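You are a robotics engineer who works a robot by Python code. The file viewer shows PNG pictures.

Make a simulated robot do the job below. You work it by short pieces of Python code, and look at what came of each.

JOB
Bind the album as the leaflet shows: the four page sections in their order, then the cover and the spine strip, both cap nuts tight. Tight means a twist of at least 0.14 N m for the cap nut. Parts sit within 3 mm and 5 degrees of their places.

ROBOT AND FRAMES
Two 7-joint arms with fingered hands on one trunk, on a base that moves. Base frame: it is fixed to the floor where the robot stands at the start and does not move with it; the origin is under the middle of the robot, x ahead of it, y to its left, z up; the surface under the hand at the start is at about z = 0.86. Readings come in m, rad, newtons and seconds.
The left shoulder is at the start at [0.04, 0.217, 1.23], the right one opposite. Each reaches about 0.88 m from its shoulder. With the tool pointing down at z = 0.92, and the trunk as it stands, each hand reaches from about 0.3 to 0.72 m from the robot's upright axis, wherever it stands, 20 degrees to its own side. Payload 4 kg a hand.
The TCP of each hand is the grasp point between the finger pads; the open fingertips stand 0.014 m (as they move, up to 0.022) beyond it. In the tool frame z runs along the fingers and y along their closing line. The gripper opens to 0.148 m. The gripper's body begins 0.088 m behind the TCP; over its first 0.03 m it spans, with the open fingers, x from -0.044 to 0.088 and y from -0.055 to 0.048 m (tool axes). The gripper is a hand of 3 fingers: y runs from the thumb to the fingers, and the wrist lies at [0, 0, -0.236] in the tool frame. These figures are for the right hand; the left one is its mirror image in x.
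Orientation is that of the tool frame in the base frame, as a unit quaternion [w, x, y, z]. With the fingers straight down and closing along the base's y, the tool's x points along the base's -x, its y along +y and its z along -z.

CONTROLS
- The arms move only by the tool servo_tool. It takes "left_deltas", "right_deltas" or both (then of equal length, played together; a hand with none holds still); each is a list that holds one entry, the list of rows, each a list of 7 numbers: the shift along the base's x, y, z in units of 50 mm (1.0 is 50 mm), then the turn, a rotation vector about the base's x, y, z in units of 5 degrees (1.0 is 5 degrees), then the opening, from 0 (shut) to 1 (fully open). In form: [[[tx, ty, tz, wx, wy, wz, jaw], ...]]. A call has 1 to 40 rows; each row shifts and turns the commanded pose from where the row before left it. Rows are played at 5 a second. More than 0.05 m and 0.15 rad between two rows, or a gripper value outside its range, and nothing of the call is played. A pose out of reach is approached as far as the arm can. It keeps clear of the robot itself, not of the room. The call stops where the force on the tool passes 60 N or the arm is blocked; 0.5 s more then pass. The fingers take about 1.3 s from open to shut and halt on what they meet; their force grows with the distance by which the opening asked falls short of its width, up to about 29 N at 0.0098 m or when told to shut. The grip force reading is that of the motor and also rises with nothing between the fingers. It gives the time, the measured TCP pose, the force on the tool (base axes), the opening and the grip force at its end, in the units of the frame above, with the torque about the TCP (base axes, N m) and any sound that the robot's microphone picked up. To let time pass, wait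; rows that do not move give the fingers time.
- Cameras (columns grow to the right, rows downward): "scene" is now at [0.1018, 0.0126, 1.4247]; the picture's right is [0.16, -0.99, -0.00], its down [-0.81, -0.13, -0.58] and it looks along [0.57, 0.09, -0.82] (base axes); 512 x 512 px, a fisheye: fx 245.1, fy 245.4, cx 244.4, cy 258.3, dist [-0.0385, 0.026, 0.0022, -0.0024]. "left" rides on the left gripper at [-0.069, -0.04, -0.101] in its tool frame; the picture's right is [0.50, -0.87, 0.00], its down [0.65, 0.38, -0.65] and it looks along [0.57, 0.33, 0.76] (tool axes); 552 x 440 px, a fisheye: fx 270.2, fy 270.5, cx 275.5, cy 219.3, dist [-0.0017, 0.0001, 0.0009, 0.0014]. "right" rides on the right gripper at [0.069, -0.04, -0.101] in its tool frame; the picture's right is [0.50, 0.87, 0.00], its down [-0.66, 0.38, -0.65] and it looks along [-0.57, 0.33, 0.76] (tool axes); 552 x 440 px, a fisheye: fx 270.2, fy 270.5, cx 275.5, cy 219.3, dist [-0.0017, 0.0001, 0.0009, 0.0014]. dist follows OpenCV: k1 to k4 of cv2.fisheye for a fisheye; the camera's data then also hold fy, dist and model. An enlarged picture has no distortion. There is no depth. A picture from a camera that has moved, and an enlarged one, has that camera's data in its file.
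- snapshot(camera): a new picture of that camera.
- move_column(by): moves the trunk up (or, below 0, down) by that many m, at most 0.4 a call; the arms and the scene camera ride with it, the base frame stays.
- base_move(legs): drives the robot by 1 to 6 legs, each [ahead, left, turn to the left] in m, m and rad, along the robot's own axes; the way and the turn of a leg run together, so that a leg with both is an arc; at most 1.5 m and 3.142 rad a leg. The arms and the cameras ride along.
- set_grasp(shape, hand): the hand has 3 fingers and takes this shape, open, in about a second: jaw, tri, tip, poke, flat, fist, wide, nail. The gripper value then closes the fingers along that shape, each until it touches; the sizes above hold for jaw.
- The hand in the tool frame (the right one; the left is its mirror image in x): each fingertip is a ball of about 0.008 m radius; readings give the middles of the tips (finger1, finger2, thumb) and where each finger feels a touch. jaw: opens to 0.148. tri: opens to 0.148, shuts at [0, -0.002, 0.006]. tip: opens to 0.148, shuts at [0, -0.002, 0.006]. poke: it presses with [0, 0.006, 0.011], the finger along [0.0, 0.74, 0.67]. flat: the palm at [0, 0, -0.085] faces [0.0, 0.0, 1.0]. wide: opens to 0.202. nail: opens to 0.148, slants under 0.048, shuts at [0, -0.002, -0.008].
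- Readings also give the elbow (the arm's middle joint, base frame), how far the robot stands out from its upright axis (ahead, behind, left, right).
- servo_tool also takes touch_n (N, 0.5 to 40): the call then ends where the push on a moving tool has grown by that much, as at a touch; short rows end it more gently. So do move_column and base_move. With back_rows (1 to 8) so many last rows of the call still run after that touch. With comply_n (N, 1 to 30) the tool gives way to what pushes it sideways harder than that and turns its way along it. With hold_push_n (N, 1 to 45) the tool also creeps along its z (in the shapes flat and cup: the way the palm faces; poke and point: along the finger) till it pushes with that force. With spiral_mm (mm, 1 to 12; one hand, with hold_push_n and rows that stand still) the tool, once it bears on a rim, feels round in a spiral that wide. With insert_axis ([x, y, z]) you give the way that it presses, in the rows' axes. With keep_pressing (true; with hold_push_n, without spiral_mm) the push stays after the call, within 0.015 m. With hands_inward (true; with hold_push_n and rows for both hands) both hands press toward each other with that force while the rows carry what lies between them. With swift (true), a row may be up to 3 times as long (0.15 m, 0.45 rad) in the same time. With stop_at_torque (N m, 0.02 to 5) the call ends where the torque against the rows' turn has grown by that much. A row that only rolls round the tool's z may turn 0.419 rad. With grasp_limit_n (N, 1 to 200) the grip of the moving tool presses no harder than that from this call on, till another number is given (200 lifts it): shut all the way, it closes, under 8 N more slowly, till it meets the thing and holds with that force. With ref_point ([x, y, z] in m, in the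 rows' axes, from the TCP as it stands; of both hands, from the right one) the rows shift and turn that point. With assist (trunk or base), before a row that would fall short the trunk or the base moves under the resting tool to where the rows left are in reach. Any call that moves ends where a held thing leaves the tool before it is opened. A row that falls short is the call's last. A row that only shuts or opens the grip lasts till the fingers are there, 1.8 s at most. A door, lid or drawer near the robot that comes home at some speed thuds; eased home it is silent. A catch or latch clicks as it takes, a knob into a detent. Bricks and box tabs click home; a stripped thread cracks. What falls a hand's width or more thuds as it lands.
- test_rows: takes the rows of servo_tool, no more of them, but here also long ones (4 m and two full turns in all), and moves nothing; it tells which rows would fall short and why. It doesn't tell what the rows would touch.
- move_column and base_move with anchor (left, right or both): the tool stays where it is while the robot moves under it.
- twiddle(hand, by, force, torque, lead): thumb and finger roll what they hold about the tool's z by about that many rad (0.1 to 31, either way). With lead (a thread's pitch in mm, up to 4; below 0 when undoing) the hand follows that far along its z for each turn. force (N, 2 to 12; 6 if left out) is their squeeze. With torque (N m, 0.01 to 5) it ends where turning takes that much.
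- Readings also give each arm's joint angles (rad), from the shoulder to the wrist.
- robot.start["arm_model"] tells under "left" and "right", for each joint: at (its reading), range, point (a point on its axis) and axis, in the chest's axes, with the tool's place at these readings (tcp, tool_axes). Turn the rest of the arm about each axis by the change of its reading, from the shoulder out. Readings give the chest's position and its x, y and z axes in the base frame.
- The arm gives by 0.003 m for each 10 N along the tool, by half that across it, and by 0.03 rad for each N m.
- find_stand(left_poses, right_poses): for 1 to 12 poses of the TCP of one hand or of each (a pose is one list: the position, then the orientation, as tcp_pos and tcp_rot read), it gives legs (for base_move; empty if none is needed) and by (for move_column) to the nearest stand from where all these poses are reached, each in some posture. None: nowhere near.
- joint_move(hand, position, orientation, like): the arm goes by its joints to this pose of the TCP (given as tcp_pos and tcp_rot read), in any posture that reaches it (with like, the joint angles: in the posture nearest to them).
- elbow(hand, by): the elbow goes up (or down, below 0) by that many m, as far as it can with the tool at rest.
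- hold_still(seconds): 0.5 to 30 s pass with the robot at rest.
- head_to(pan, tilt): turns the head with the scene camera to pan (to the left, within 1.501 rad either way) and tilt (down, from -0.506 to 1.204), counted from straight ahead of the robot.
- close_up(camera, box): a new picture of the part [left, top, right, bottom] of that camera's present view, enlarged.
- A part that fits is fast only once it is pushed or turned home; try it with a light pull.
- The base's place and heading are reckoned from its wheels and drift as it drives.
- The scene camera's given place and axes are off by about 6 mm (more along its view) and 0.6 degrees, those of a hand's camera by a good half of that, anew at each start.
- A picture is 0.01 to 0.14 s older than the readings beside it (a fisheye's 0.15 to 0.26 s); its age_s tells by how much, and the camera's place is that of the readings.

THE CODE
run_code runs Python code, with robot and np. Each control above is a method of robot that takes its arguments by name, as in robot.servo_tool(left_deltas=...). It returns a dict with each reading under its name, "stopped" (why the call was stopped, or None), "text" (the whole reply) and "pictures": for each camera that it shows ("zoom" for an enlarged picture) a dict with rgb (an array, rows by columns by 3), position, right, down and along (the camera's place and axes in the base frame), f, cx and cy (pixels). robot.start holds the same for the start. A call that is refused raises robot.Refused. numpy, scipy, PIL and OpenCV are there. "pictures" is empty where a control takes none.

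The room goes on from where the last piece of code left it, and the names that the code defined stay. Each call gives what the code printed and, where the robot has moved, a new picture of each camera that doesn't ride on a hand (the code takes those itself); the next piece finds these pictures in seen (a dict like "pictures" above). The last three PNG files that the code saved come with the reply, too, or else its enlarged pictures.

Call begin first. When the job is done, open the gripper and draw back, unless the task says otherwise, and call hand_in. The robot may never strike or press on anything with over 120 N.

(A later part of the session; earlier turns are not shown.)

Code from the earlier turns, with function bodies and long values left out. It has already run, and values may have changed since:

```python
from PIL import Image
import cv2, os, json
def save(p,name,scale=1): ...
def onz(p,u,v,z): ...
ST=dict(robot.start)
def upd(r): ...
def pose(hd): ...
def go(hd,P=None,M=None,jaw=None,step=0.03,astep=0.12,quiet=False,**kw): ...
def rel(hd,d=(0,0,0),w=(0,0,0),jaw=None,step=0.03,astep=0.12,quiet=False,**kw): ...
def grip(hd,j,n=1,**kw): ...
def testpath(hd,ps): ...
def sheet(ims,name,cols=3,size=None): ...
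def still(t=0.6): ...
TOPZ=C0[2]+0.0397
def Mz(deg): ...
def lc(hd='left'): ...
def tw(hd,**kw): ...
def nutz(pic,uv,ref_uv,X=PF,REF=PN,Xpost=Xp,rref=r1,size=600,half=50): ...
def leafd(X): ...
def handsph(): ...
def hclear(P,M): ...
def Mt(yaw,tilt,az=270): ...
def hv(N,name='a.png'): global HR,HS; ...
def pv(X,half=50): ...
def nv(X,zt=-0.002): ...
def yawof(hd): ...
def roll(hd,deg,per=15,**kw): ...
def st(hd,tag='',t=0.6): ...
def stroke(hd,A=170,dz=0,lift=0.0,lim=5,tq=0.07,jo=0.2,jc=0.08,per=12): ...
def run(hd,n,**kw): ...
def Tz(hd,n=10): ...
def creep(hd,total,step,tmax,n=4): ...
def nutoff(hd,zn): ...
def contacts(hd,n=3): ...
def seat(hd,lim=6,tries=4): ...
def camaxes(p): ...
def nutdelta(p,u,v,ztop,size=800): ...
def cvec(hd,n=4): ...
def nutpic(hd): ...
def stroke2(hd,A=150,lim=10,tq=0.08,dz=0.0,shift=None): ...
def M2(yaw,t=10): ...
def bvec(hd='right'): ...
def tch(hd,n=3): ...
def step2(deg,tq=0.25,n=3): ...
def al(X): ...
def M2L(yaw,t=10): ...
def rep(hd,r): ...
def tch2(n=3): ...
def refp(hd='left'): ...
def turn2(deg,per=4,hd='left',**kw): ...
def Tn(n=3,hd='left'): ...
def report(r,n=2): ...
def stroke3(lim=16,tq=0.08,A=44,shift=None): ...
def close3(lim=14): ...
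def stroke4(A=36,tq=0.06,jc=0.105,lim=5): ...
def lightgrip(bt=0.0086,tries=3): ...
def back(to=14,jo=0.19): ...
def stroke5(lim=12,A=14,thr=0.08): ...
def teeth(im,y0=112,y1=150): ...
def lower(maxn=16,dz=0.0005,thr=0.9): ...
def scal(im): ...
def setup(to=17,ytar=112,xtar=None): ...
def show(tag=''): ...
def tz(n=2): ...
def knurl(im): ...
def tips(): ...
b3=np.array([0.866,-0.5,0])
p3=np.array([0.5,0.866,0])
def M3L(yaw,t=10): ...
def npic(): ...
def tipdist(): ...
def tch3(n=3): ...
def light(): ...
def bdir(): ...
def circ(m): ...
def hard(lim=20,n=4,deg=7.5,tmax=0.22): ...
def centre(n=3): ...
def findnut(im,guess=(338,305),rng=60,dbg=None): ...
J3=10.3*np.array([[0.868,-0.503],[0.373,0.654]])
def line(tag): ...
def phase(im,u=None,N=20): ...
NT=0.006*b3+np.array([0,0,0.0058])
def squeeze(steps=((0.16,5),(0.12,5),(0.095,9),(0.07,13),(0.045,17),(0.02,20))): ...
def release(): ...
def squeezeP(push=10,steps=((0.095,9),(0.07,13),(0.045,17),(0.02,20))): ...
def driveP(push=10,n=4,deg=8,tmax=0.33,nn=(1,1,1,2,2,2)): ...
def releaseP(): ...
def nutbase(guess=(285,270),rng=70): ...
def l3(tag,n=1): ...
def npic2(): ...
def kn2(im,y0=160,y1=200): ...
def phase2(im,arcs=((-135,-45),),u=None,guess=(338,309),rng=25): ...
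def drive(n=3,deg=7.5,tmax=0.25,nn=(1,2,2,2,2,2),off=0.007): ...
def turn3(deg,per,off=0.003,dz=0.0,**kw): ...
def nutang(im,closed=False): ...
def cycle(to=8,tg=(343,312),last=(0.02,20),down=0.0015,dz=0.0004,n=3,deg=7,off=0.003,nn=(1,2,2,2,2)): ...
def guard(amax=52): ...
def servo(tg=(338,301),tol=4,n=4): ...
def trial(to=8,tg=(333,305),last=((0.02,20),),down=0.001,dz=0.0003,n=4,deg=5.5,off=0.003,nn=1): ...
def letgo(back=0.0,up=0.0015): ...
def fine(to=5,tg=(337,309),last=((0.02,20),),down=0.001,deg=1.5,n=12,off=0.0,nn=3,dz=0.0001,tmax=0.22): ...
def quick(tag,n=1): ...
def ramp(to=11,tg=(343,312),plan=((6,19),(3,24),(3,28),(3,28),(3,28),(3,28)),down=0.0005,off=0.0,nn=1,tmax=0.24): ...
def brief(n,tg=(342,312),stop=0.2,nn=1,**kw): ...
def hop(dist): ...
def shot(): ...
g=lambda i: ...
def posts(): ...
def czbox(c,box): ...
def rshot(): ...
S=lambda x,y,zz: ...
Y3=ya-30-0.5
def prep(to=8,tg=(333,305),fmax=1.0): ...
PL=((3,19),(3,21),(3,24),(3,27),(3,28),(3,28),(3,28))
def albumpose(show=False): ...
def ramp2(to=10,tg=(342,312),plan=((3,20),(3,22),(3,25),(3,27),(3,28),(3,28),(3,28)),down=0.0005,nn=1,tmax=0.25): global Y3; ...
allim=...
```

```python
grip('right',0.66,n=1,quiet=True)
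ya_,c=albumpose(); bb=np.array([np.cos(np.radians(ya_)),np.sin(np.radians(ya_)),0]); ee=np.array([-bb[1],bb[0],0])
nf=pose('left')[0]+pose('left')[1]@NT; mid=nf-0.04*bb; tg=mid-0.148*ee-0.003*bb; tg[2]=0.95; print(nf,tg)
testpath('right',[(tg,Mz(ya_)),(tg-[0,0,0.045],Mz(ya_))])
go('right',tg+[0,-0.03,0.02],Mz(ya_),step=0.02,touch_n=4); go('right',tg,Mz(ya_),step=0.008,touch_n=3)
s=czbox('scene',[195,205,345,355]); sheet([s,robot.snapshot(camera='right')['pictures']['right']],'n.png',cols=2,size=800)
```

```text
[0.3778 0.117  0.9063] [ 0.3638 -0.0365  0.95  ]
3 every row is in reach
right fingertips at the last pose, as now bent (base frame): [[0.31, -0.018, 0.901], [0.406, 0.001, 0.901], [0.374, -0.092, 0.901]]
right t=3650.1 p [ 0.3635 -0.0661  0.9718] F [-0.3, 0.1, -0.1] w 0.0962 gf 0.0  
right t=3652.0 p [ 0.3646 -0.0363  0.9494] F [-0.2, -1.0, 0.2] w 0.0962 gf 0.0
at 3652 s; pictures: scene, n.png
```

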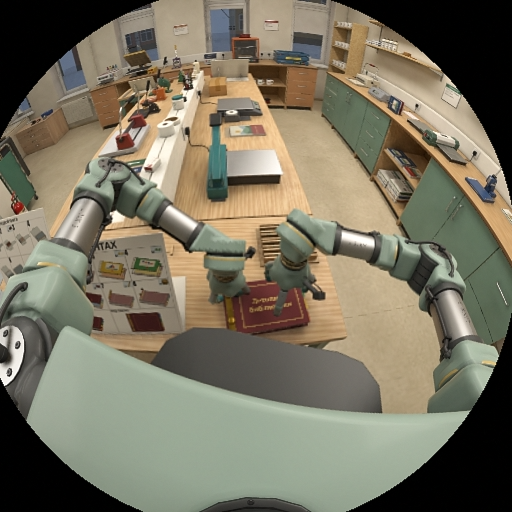

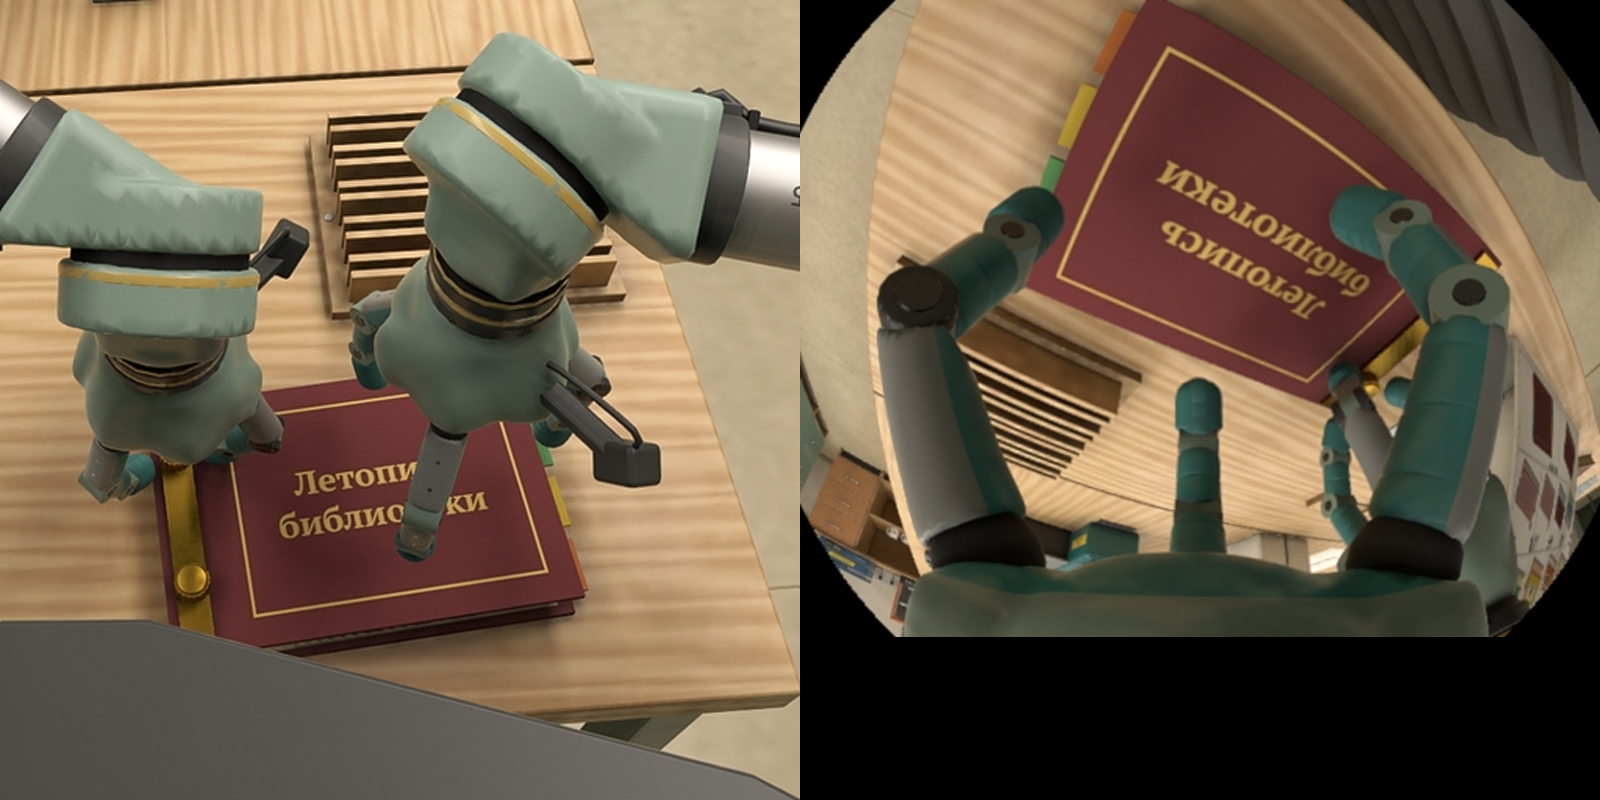

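```python
rel('right',(0,0,0.912-pose('right')[0][2]),step=0.006,touch_n=3,quiet=True); rel('right',(0,0,-0.012),step=0.0015,touch_n=3,quiet=True)
for k in range(6):
    still(0.5)
    if ST['right_mean force'][2]>9: break
    rel('right',(0,0,-0.001),quiet=True)
st('right')
def ramp3(to=7,tg=(344,312),plan=((3,20),(3,23),(3,26),(3,28),(3,28),(3,28)),down=0.001,nn=1,tmax=0.25):
    global Y3
    ya_,c=albumpose(); Y3=ya_-30.3; print('album yaw',ya_,c.round(3),'right F',ST['right_force'])
    d=prep(to,tg); ims=[d]; out=[]; ok=True; log=[]
    for j,lim in ((0.16,5),(0.12,5),(0.095,9),(0.07,13),(0.045,17),(0.02,19)):
        if lim==17 and down: rel('left',(0,0,-down),quiet=True)
        r=grip('left',j,n=1,quiet=True,grasp_limit_n=lim); log.append((ST['left_finger_force'],round(float(tipdist()),1),ST['left_force'][2]))
        if r['stopped'] or not guard() or tipdist()<25.5: ok=False; break
    print('  squeeze',log)
    if ok:
        for dg,lim in plan:
            r=turn3(-dg,3,off=0.0,grasp_limit_n=lim); t0=ST['left_wrist_torque'][2]; t,F,im=quick('T0 %.2f'%t0,nn); ims.append(im); out.append(t)
            if not guard(55) or r['stopped'] or t>tmax or (max(out)>0.09 and t<max(out)-0.09): break
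    else: ims.append(npic()); tips()
    ims.append(letgo(0,0.001)); return ims,out
allim=[]
for i in range(2):
    ims,out=ramp3(); allim+=[ims[0],ims[min(2,len(ims)-1)],ims[-2],ims[-1]]
sheet(allim,'n.png',cols=4,size=400); lc(); st('right')
```

```text
right t=3656.3 p [ 0.3652 -0.0363  0.9068] F [0.3, 0.0, 1.5] w 0.0963 gf 0.1 [[0.0518, 0.0268, 0.0148], None, None] STOP:stopped in row 7 (right hand): the force on the tool changed by as much as was asked; the commanded pose now lies on the row's line, as far along as the tool got
 p [ 0.3635 -0.0349  0.9055] yaw 11.1 F [1.03, -0.26, 9.98] Tz 0.03 w 0.0977 gf 0.0 touch [(59.6, 15.4), None, None] j7 2.124 
album yaw 10.75 [ 0.314 -0.099] right F [0.2, 0.2, 9.8]
prep yaw -12.4 [0.3819 0.1162 0.9106] [-0.1  0.4  0.4]
     nut px [344.  313.5] rel -5.0 abs 12.6 (q 30)
   final F [ 0.4 -0.1  0.1] [344.  313.5] q 30
  squeeze [(3.1, 34.6, -0.3), (4.8, 33.7, -0.2), (8.0, 32.3, 0.7), (13.1, 31.9, -0.3), (12.3, 32.3, 5.7), (19.1, 33.6, 2.0)]
  T0 0.05 yaw 4.2 T 0.029 Fb -5.1 Fp -1.8 Fz 6.0 gf 8 td 16.8 a2 75 px [370. 284.] cz [nan 5.3 4.7]
released True
     nut px [383.  334.5] rel -8.0 abs 12.7 (q 11)
album yaw 12.0 [ 0.314 -0.099] right F [-1.2, -0.9, 10.3]
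prep yaw -11.7 [0.377  0.1239 0.9102] [-0.1 -0.2  0.2]
     nut px [333.5 313.5] rel -6.5 abs 14.8 (q 33)
   final F [-0.3  0.   0.4] [330.5 315. ] q 36
Traceback (most recent call last):
  File "code275", line 24, in <module>
    ims,out=ramp3(); allim+=[ims[0],ims[min(2,len(ims)-1)],ims[-2],ims[-1]]
            ~~~~~^^
  File "code275", line 10, in ramp3
    d=prep(to,tg); ims=[d]; out=[]; ok=True; log=[]
  File "code270", line 10, in prep
    assert m>14 and np.linalg.norm(u-np.array(tg))<10, 'nut not found where it should be'
           ^^^^^^^^^^^^^^^^^^^^^^^^^^^^^^^^^^^^^^^^^^
AssertionError: nut not found where it should be
at 3734 s; pictures: scene, 6411_zoom.png, 6413_zoom.png, 6415_zoom.png
```

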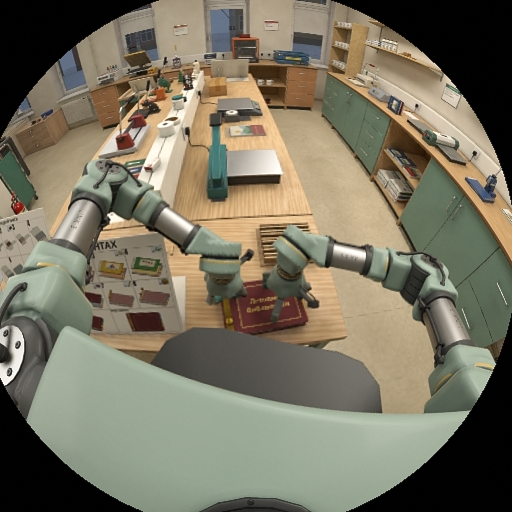

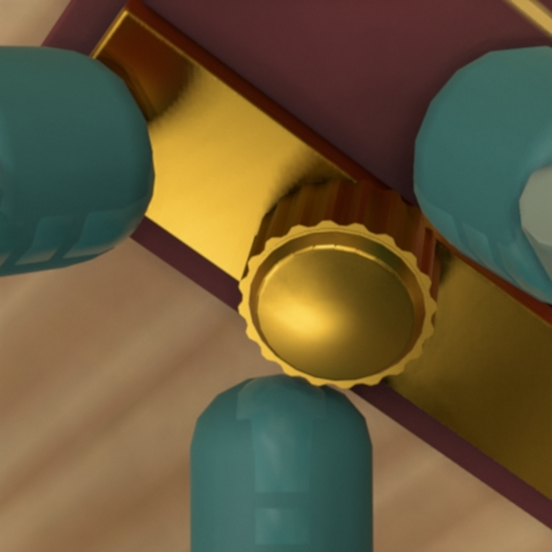

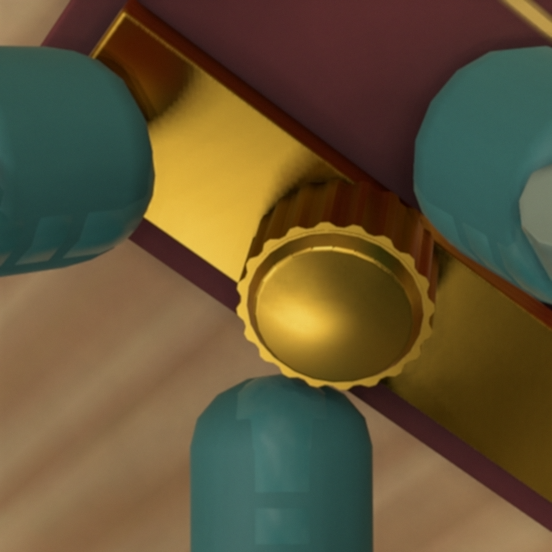

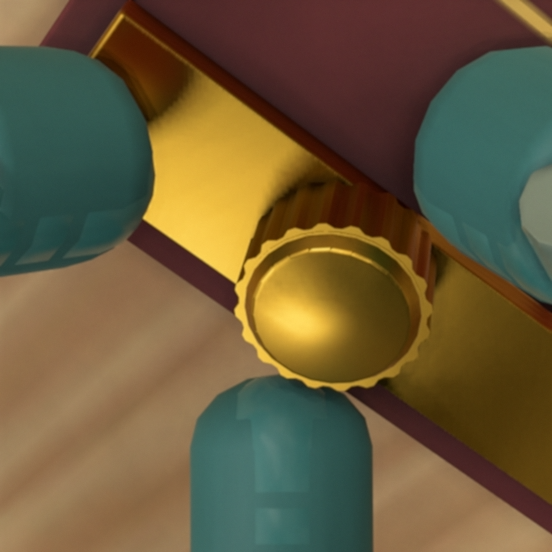

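```python
rel('right',(0,0,0.06),step=0.01,quiet=True); go('right',np.array([0.40,-0.20,1.0]),Mz(6),step=0.025,jaw=0.3)
for k in range(4):
    upd(robot.hold_still(seconds=2)); print(findnut(npic()),ST['left_mean force'])
print(albumpose(True)); lc()
```

```text
right t=3741.4 p [ 0.4004 -0.1999  1.    ] F [-0.6, 0.2, 0.1] w 0.0439 gf 0.0  
[315.5 323. ] [-0.09, 0.11, 1.57]
[318.5 321.5] [0.02, -0.15, 1.33]
[318.5 321.5] [-0.1, 0.1, 0.8]
[320.  321.5] [0.03, -0.18, 2.35]
(np.float64(12.0), array([ 0.3152, -0.0922]))
  clear upper/fore/hand [0.154, 0.102, 0.127] elbow [0.3996, 0.3494, 1.2785] [1.45, 0.543, -2.145, 2.14, -2.611, 1.456, -0.187]
at 3749 s; pictures: scene, s.png
```

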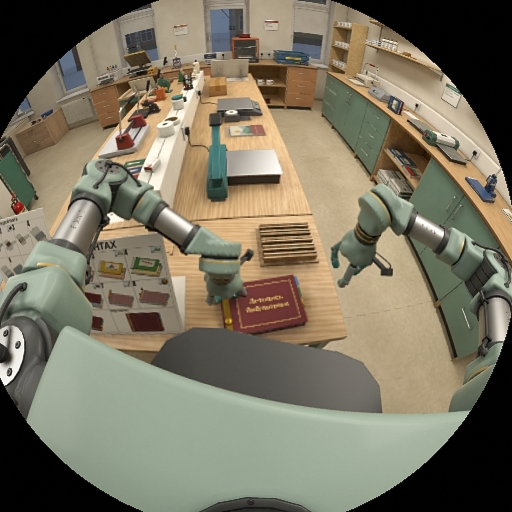

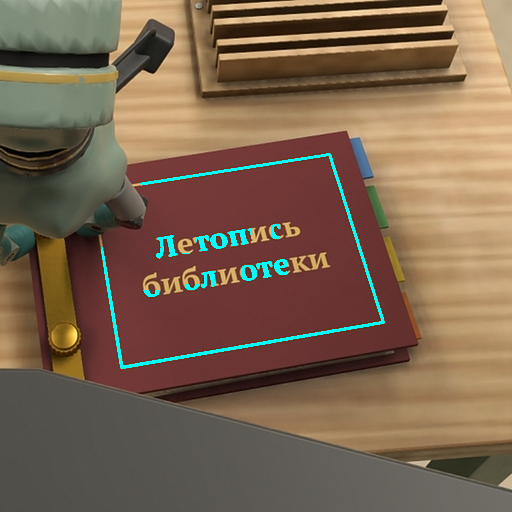

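```python
Y3=12-30.3
def tow(dxy):
    d=prep(0,(328,303)); squeeze(((0.16,5),(0.12,5),(0.095,6)))
    dxy=np.array([*dxy,0.0]); r=rel('left',dxy,step=0.002,quiet=True,touch_n=10); l3('tow')
    rel('left',-dxy/np.linalg.norm(dxy)*0.001,quiet=True); grip('left',0.235,n=1,quiet=True); still(0.5); print(albumpose(),pose('left')[0]); lc()
rel('left',(0,0,0.0015),quiet=True)
tow((0.02,-0.028))
```

```text
prep yaw -18.2 [0.3773 0.1237 0.9103] [ 0.1 -0.  -0. ]
     nut px [332. 300.] rel 7.6 abs 14.1 (q 43)
   final F [ 0.1 -0.   0.4] [332. 300.] q 43
  j 0.16 gf 2.1 td 32.2 [-0.9, 0.7, -0.5];  j 0.12 gf 3.3 td 30.0 [0.5, -0.6, -0.3];  j 0.095 gf 4.3 td 30.9 [0.4, 0.1, -0.6];
tow z 0.9098 gf 5.2 F [-1.81, 4.11, 1.89] Tz -0.02 R [10.7 17.8 15.9] tz [3.3 4.9 4.5] ang [146.  36. -90.] c [(4.5, 5.4), (12.9, 5.5), (10.7, 5.4)]
(np.float64(7.0), array([ 0.3159, -0.1108])) [0.3962 0.0966 0.9094]
  clear upper/fore/hand [0.158, 0.107, 0.155] elbow [0.4053, 0.3245, 1.2838] [1.464, 0.485, -2.131, 2.054, -2.543, 1.403, -0.311]
at 3778 s; pictures: scene, 6477_zoom.png, 6479_zoom.png, 6489_zoom.png
```

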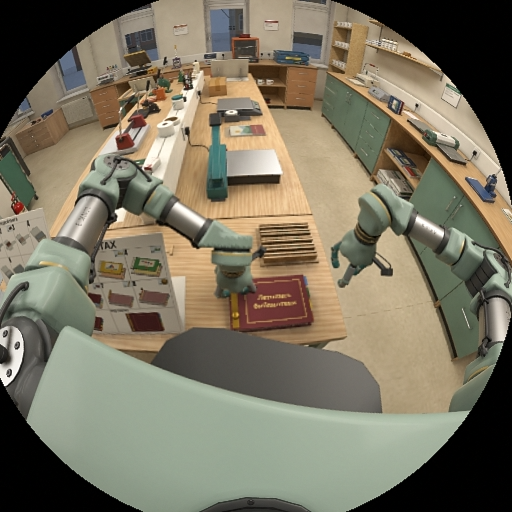

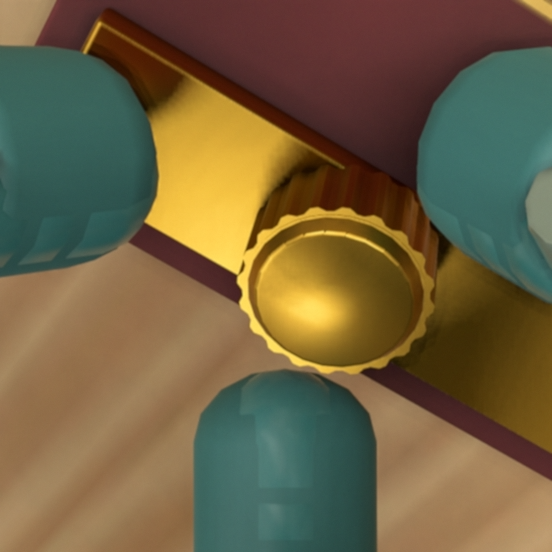

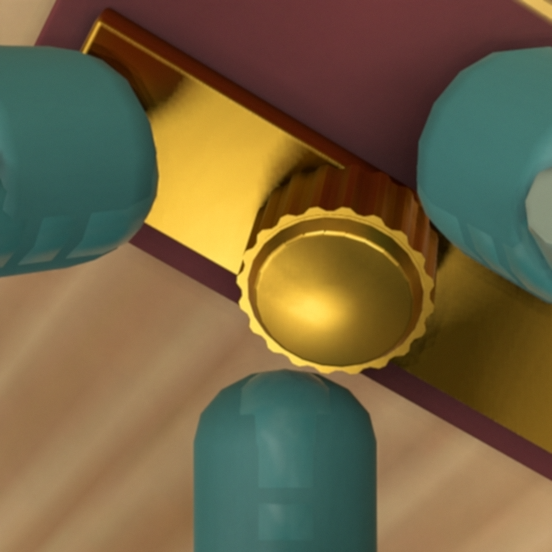

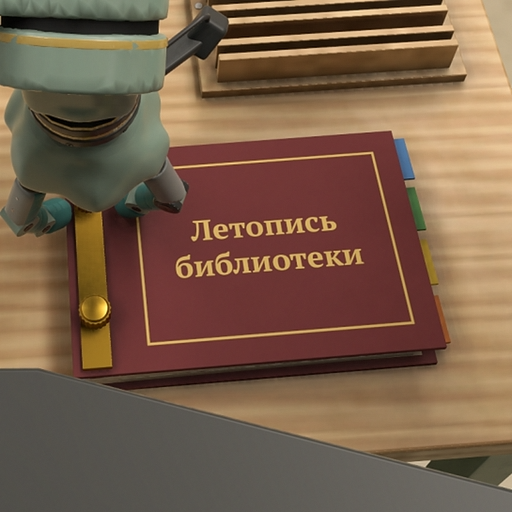

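```python
def series(n,stop=0.19,**kw):
    allim=[]
    for i in range(n):
        try: ims,out=ramp3(**kw)
        except AssertionError as e: print('abort',e); break
        allim+=[ims[0],ims[min(2,len(ims)-1)],ims[-2],ims[-1]]
        if len(out)>=5 and np.mean(out[-4:])>stop: break
    if allim: sheet(allim,'n.png',cols=4,size=330)
    lc()
PL=((3,19),(3,21),(3,24),(3,27),(3,28),(3,28),(3,28))
series(3,to=9,tg=(342,313),plan=PL,down=0.0006)
```

```text
album yaw 7.0 [ 0.316 -0.111] right F [-0.3, 0.3, 0.4]
prep yaw -14.3 [0.4001 0.0986 0.9094] [-0.1 -0.2 -0.1]
     nut px [344.  313.5] rel -1.9 abs 7.6 (q 28)
   final F [0.3 0.1 0. ] [345.5 316.5] q 22
  squeeze [(3.6, 32.1, 0.2), (3.2, 32.1, 1.0), (6.2, 31.1, -0.3), (9.1, 31.1, 0.2), (16.6, 22.7, 8.2)]
  tips [[-4.5, 3.6, 0.9], [11.1, 8.7, 5.0], [0.3, -11.1, 2.4]] ang [141.  38. -88.]
released True
     nut px [339.5 285. ] rel -2.9 abs 8.5 (q 26)
album yaw 6.25 [ 0.316 -0.111] right F [-0.4, 1.7, 0.8]
prep yaw -15.0 [0.4004 0.0986 0.9088] [-1.  0.  0.]
     nut px [342.5 313.5] rel -1.7 abs 6.7 (q 28)
   final F [-0.  -0.2  0.2] [342.5 313.5] q 27
  squeeze [(2.6, 31.4, -0.8), (3.6, 30.5, 0.4), (7.2, 29.7, 0.6), (11.1, 29.7, 0.6), (17.1, 24.1, 5.9)]
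  tips [[-4.4, 3.2, 1.0], [12.7, 8.4, 3.3], [0.2, -12.2, 3.4]] ang [144.  33. -89.]
released True
     nut px [344. 294.] rel -2.0 abs 7.1 (q 28)
album yaw 6.25 [ 0.316 -0.111] right F [0.7, 0.5, 0.3]
prep yaw -14.9 [0.4004 0.0998 0.9098] [-0.  -0.5  0.9]
     nut px [339.5 315. ] rel -1.4 abs 6.5 (q 27)
   final F [0.  0.4 0.8] [339.5 315. ] q 29
  squeeze [(2.4, 31.4, -0.1), (3.5, 30.8, 0.2), (6.6, 28.7, 0.8), (9.2, 28.7, -0.1), (17.4, 23.7, 7.8)]
  tips [[-7.1, 4.5, 2.2], [12.2, 8.3, 3.5], [0.5, -12.3, 2.8]] ang [148.  34. -88.]
released True
     nut px [327.5 286.5] rel -0.7 abs 5.7 (q 31)
  clear upper/fore/hand [0.158, 0.107, 0.155] elbow [0.4038, 0.3304, 1.2847] [1.464, 0.492, -2.114, 2.044, -2.529, 1.421, -0.29]
at 3849 s; pictures: scene, n.png
```

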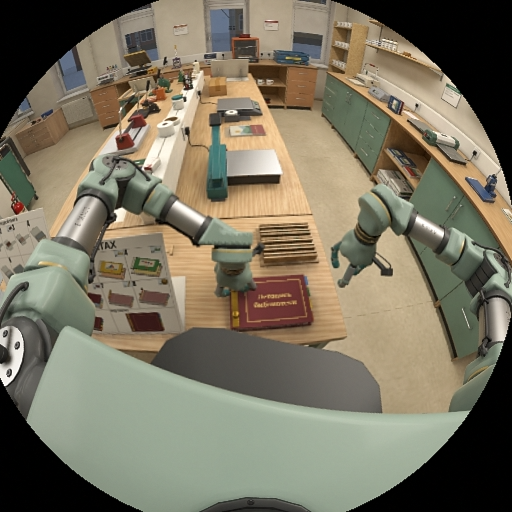

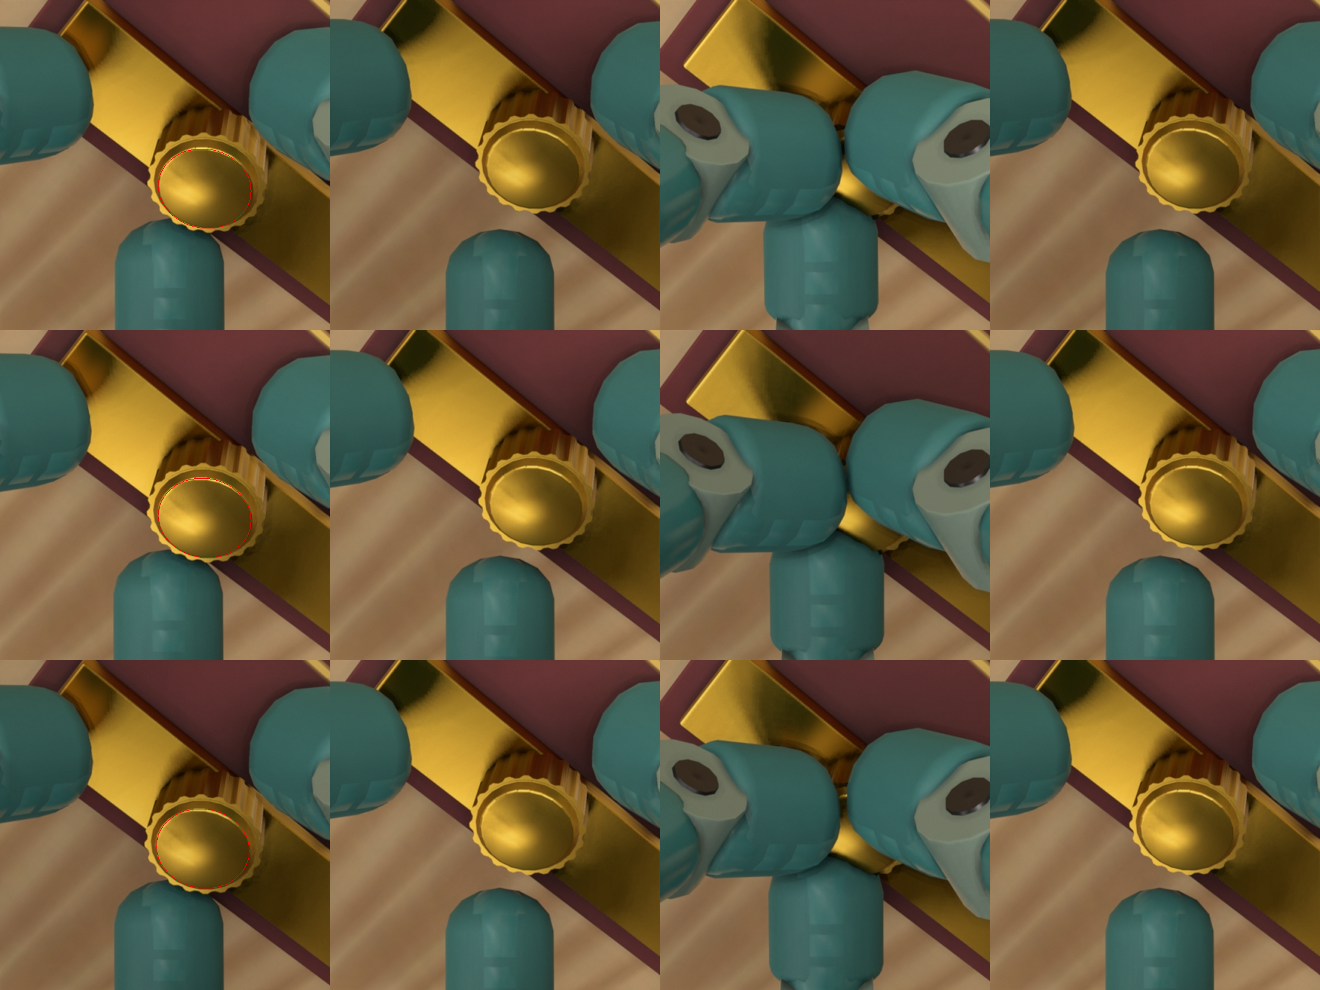

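```python
series(2,to=9,tg=(343,312),plan=PL,down=0.0)
```

```text
album yaw 6.0 [ 0.316 -0.11 ] right F [-0.7, -0.2, -0.1]
prep yaw -15.4 [0.4026 0.0975 0.9091] [0.  0.2 0.1]
     nut px [344. 309.] rel -0.2 abs 4.8 (q 28)
   final F [-0.2  0.1  0.2] [344.  310.5] q 30
  squeeze [(3.5, 31.5, 0.3), (5.2, 31.5, 0.4), (9.3, 29.7, 1.4), (13.7, 29.7, 0.9), (17.1, 23.6, 4.4)]
  tips [[-5.0, 3.3, 1.0], [12.4, 7.7, 5.2], [-0.1, -12.1, 2.5]] ang [147.  32. -90.]
released True
     nut px [341.  286.5] rel -1.2 abs 5.8 (q 25)
album yaw 6.25 [ 0.317 -0.11 ] right F [-0.8, 0.3, -0.2]
prep yaw -15.0 [0.4023 0.0989 0.9086] [-0.2 -0.3  0.8]
     nut px [342.5 315. ] rel -0.6 abs 5.6 (q 22)
   final F [-0.3 -0.1  0.8] [342.5 315. ] q 20
  squeeze [(4.7, 30.6, -0.2), (4.9, 30.6, -0.4), (9.0, 29.9, -0.8), (13.1, 29.2, 0.4), (16.8, 22.4, 2.4)]
  tips [[-4.2, 3.1, 0.1], [11.9, 7.9, 3.7], [-0.8, -10.6, 3.1]] ang [144.  34. -94.]
released True
     nut px [341.  307.5] rel 0.5 abs 4.7 (q 29)
  clear upper/fore/hand [0.157, 0.105, 0.152] elbow [0.4041, 0.3274, 1.283] [1.459, 0.499, -2.112, 2.04, -2.538, 1.414, -0.29]
at 3902 s; pictures: scene, n.png
```

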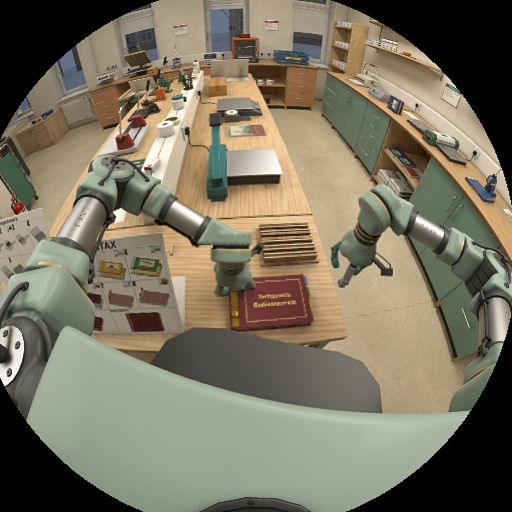

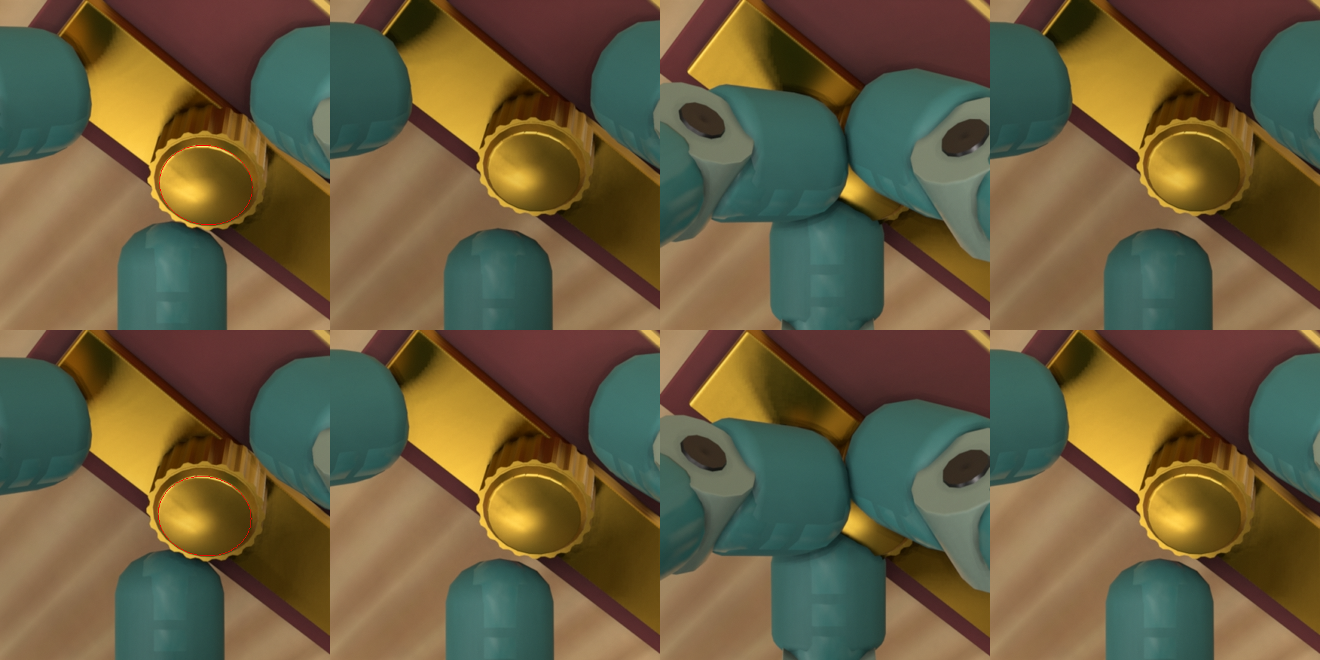

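```python
def ramp3(to=7,tg=(344,312),plan=None,down=0.0,nn=1,tmax=0.25,sq=((0.16,5),(0.12,5),(0.095,9),(0.02,12))):
    global Y3
    ya_,c=albumpose(); Y3=ya_-30.3; print('album yaw',ya_,c.round(3))
    d=prep(to,tg); ims=[d]; out=[]; ok=True; log=[]
    if down: rel('left',(0,0,-down),quiet=True)
    for j,lim in sq:
        r=grip('left',j,n=1,quiet=True,grasp_limit_n=lim); log.append((ST['left_finger_force'],round(float(tipdist()),1),ST['left_force'][2]))
        if r['stopped'] or not guard() or tipdist()<25.5: ok=False; break
    print('  squeeze',log)
    if ok:
        t,F,im=quick('start',1); ims.append(im)
        for dg,lim in plan:
            r=turn3(-dg,3,off=0.0,grasp_limit_n=lim); t0=ST['left_wrist_torque'][2]; t,F,im=quick('T0 %.2f'%t0,nn); ims.append(im); out.append(t)
            if not guard(55) or r['stopped'] or t>tmax or (max(out)>0.09 and t<max(out)-0.09): break
    else: ims.append(npic()); tips()
    ims.append(letgo(0,0.001)); return ims,out
PL=((3,15),(3,18),(3,21),(3,24),(3,27),(3,28),(3,28))
series(2,to=10,tg=(349,315),plan=PL)
```

```text
album yaw 6.25 [ 0.317 -0.11 ]
prep yaw -14.3 [0.4042 0.0992 0.9098] [-0.2  0.  -0.1]
     nut px [350.  316.5] rel 2.1 abs 3.6 (q 30)
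   final F [ 0.3 -0.   0.1] [350.  316.5] q 27
  squeeze [(2.5, 31.2, -0.3), (4.9, 30.7, 0.1), (8.6, 29.4, 0.3), (12.2, 29.4, 0.4)]
  start yaw 9.8 T 0.035 Fb 1.7 Fp -0.7 Fz 0.8 gf 11 td 29.4 a2 33 px [347.5 317. ] cz [6.1 4.9 6.1]
  T0 0.03 yaw 6.8 T 0.019 Fb 1.7 Fp -1.8 Fz 0.7 gf 15 td 28.4 a2 30 px [362.5 314. ] cz [4.8 4.9 5.3]
  T0 0.02 yaw 3.9 T 0.042 Fb 0.1 Fp -1.2 Fz 0.5 gf 18 td 28.8 a2 28 px [365.5 308. ] cz [6.1 5.  5.6]
  T0 0.00 yaw 0.8 T -0.051 Fb -1.0 Fp 0.2 Fz 1.6 gf 16 td 19.0 a2 42 px [310. 335.] cz [nan nan nan]
left t=3930.0 p [0.4042 0.0998 0.908 ] F [-0.1, -0.6, -0.1] w 0.0037 gf 12.4  STOP:stopped in row 1 (left hand): the held thing left the tool; the commanded pose is now the measured one
released True
     nut px [366.5 298.5] rel 8.8 abs 8.0 (q 1)
album yaw 9.25 [ 0.314 -0.109]
prep yaw -11.1 [0.3864 0.0953 0.9091] [-0.  -0.1  0. ]
     nut px [353.  319.5] rel 0.9 abs 8.0 (q 22)
   final F [0.4 0.3 0.3] [353.  319.5] q 22
  squeeze [(2.7, 32.2, 0.2), (2.7, 31.2, -0.8), (6.7, 30.2, 0.1), (9.9, 30.2, -0.7)]
  start yaw 9.9 T -0.002 Fb 0.5 Fp 0.0 Fz 0.3 gf 10 td 30.2 a2 32 px [341.5 309.5] cz [6.7 4.7 4.9]
  T0 0.03 yaw 7.1 T 0.053 Fb 0.3 Fp 0.9 Fz 1.2 gf 12 td 28.2 a2 29 px [338.5 306.5] cz [7.7 5.3 6.5]
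  T0 0.05 yaw 4.2 T 0.047 Fb 0.1 Fp -0.3 Fz 0.3 gf 18 td 28.2 a2 29 px [361. 305.] cz [7.5 5.1 5.2]
  T0 0.13 yaw 1.1 T 0.073 Fb -1.8 Fp 1.0 Fz 1.0 gf 21 td 28.4 a2 49 px [358. 311.] cz [7.9 7.1 4.5]
  T0 0.14 yaw -1.8 T 0.111 Fb -3.8 Fp 0.6 Fz 1.9 gf 24 td 28.3 a2 45 px [364.  309.5] cz [8.1 8.  5.1]
  T0 0.08 yaw -5.0 T 0.123 Fb -4.6 Fp 0.9 Fz 2.8 gf 27 td 26.9 a2 44 px [368.5 308. ] cz [9.8 9.  4.9]
  T0 0.11 yaw -7.7 T 0.125 Fb -5.0 Fp 1.3 Fz 3.5 gf 29 td 28.9 a2 44 px [370.  309.5] cz [8.8 9.2 5. ]
  T0 0.16 yaw -10.9 T 0.135 Fb -5.3 Fp 1.5 Fz 6.9 gf 28 td 25.4 a2 38 px [365.5 315.5] cz [ 6.9 11.3  9.2]
released True
     nut px [381.5 336. ] rel -1.8 abs 9.7 (q 19)
  clear upper/fore/hand [0.169, 0.115, 0.154] elbow [0.4092, 0.3263, 1.2909] [1.497, 0.483, -2.169, 2.105, -2.559, 1.353, -0.469]
at 3967 s; pictures: scene, n.png
```

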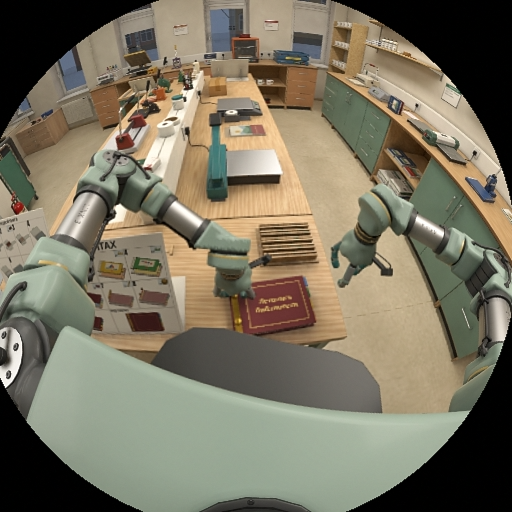

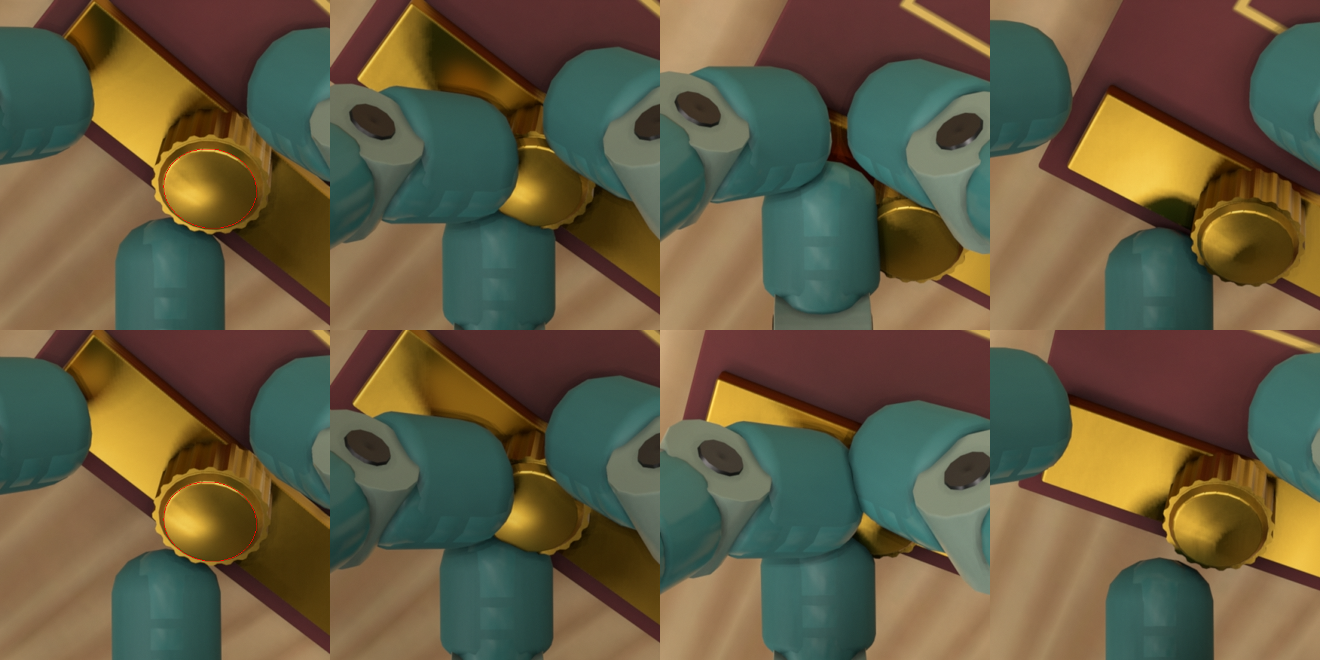

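```python
import inspect
print(st() if callable(st) else st)
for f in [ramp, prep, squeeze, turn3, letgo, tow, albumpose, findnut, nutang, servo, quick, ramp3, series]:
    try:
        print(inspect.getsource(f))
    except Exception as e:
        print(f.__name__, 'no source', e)
s=robot.snapshot(camera='scene')
from PIL import Image
Image.fromarray(s['pictures']['scene']['rgb']).resize((1024,1024)).save('/tmp/sc.png')
s2=robot.snapshot(camera='left')
Image.fromarray(s2['pictures']['left']['rgb']).resize((1104,880)).save('/tmp/lf.png')
```

```text
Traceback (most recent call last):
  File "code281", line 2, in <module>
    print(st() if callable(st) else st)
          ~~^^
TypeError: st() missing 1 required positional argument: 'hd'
at 3967 s; pictures: none, as the robot has not moved
```

```python
import inspect
s=robot.snapshot(camera='scene')
from PIL import Image
Image.fromarray(s['pictures']['scene']['rgb']).resize((1024,1024)).save('sc.png')
s2=robot.snapshot(camera='left')
Image.fromarray(s2['pictures']['left']['rgb']).resize((1104,880)).save('lf.png')
```

```text
at 3967 s; pictures: sc.png, lf.png
```

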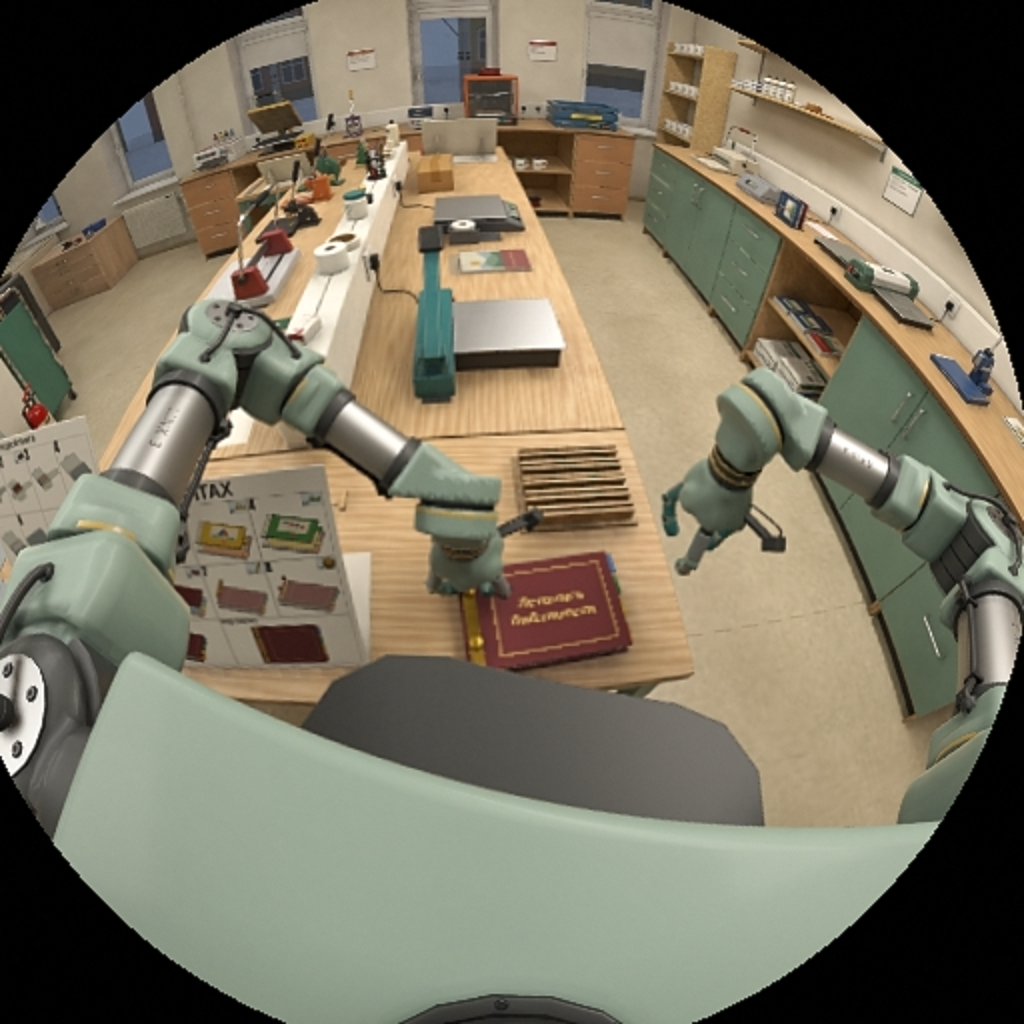

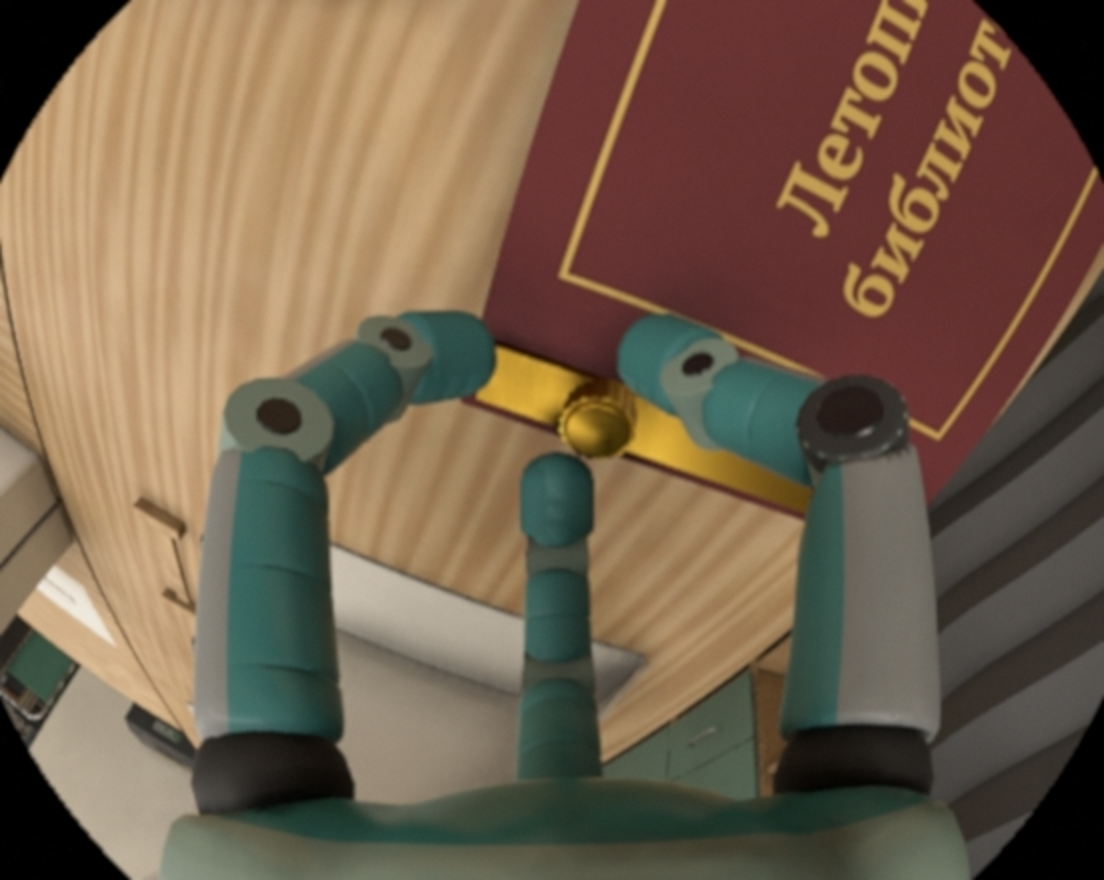

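```python
print(NT,b3,p3,Y3,J3)
print(albumpose(True)); r=st('left'); print(r['text'])
```

```text
[ 0.0052 -0.003   0.0058] [ 0.866 -0.5    0.   ] [0.5   0.866 0.   ] -21.05 [[ 8.9404 -5.1809]
 [ 3.8419  6.7362]]
(np.float64(11.0), array([ 0.3131, -0.118 ]))
 p [0.3883 0.0925 0.9154] yaw -32.0 F [0.23, 0.15, 0.43] Tz -0.01 w 0.034 gf 0.1 touch None j7 -0.469 
time_s: 3967.4
left_tcp_pos: [0.3883, 0.0925, 0.9154]
left_tcp_rot: [0.087, 0.278, 0.956, 0.021]
left_force: [-1.0, 0.0, -0.7]
left_mean force: [0.23, 0.15, 0.43]
left_wrist_torque: [-0.01, -0.01, -0.01]
left_width: 0.034
left_finger_force: 0.1
left_shape: tip
left_fingertips: [[-0.0222, 0.0117, 0.0061], [0.0223, 0.0127, 0.006], [-0.0001, -0.0255, 0.0061]]
left_joint angles: [1.497, 0.483, -2.169, 2.105, -2.559, 1.353, -0.469]
left_elbow: [0.4092, 0.3263, 1.2909]
right_tcp_pos: [0.3992, -0.2005, 1.0004]
right_tcp_rot: [0.0, -0.056, 0.998, 0.003]
right_force: [-0.6, 0.1, 0.1]
right_mean force: [0.57, 0.39, -0.22]
right_wrist_torque: [-0.01, -0.02, 0.03]
right_width: 0.0439
right_finger_force: 0.1
right_shape: tip
right_fingertips: [[0.0258, 0.0149, 0.0057], [-0.0259, 0.0147, 0.0058], [0.0004, -0.0305, 0.006]]
right_joint angles: [1.314, 0.611, -1.515, 1.82, -2.384, 1.85, 1.868]
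right_elbow: [0.2186, -0.416, 1.2577]
trunk travel left (down, up): [-0.505, 0.001]
robot x, y, heading: [-0.0355, 0.047, -0.211]
stands out: [0.537, 0.276, 0.439, 0.466]
chest position: [-0.0293, 0.0481, 1.3339]
chest axes: [[0.9769, -0.2137, -0.0047], [0.2137, 0.9769, 0.0002], [0.0045, -0.0012, 1.0]]
head pan, tilt: [0.25, 0.951]
at 3967 s; pictures: scene, s.png
```

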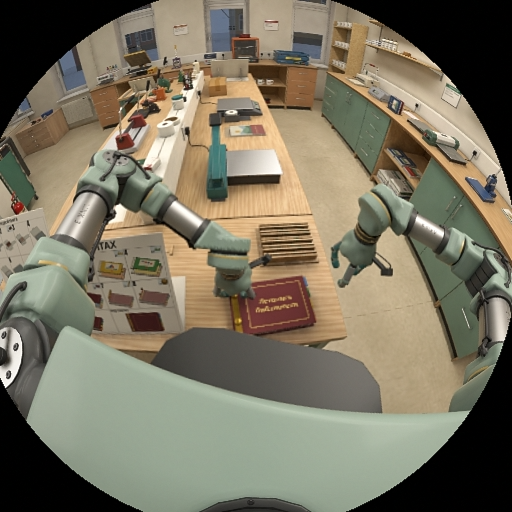

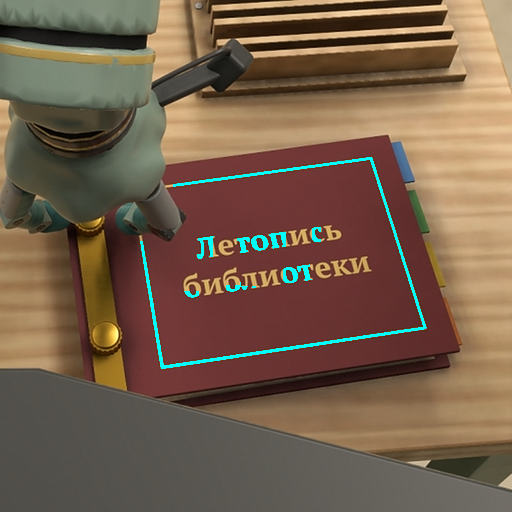

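```python
import linecache
ks=[k for k in linecache.cache if k.startswith('code')]
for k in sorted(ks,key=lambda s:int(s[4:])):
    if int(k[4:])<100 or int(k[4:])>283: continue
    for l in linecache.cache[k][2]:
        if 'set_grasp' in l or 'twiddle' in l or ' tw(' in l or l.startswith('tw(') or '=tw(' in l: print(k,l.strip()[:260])
print(TOPZ)
```

```text
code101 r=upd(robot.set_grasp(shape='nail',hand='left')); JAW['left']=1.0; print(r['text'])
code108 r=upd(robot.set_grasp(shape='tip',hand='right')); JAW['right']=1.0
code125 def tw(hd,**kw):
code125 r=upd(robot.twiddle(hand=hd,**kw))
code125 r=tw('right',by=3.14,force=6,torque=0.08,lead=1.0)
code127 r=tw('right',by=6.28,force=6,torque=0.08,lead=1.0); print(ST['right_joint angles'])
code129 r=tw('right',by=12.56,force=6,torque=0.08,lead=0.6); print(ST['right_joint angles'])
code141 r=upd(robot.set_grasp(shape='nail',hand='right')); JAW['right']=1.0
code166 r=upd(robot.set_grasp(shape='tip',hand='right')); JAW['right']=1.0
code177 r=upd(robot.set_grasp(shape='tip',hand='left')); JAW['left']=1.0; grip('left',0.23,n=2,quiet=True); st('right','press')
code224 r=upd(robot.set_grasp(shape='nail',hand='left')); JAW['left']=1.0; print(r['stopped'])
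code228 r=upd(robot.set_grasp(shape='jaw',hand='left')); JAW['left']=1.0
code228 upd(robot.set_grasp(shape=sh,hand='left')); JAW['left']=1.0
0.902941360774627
at 3967 s; pictures: none, as the robot has not moved
```

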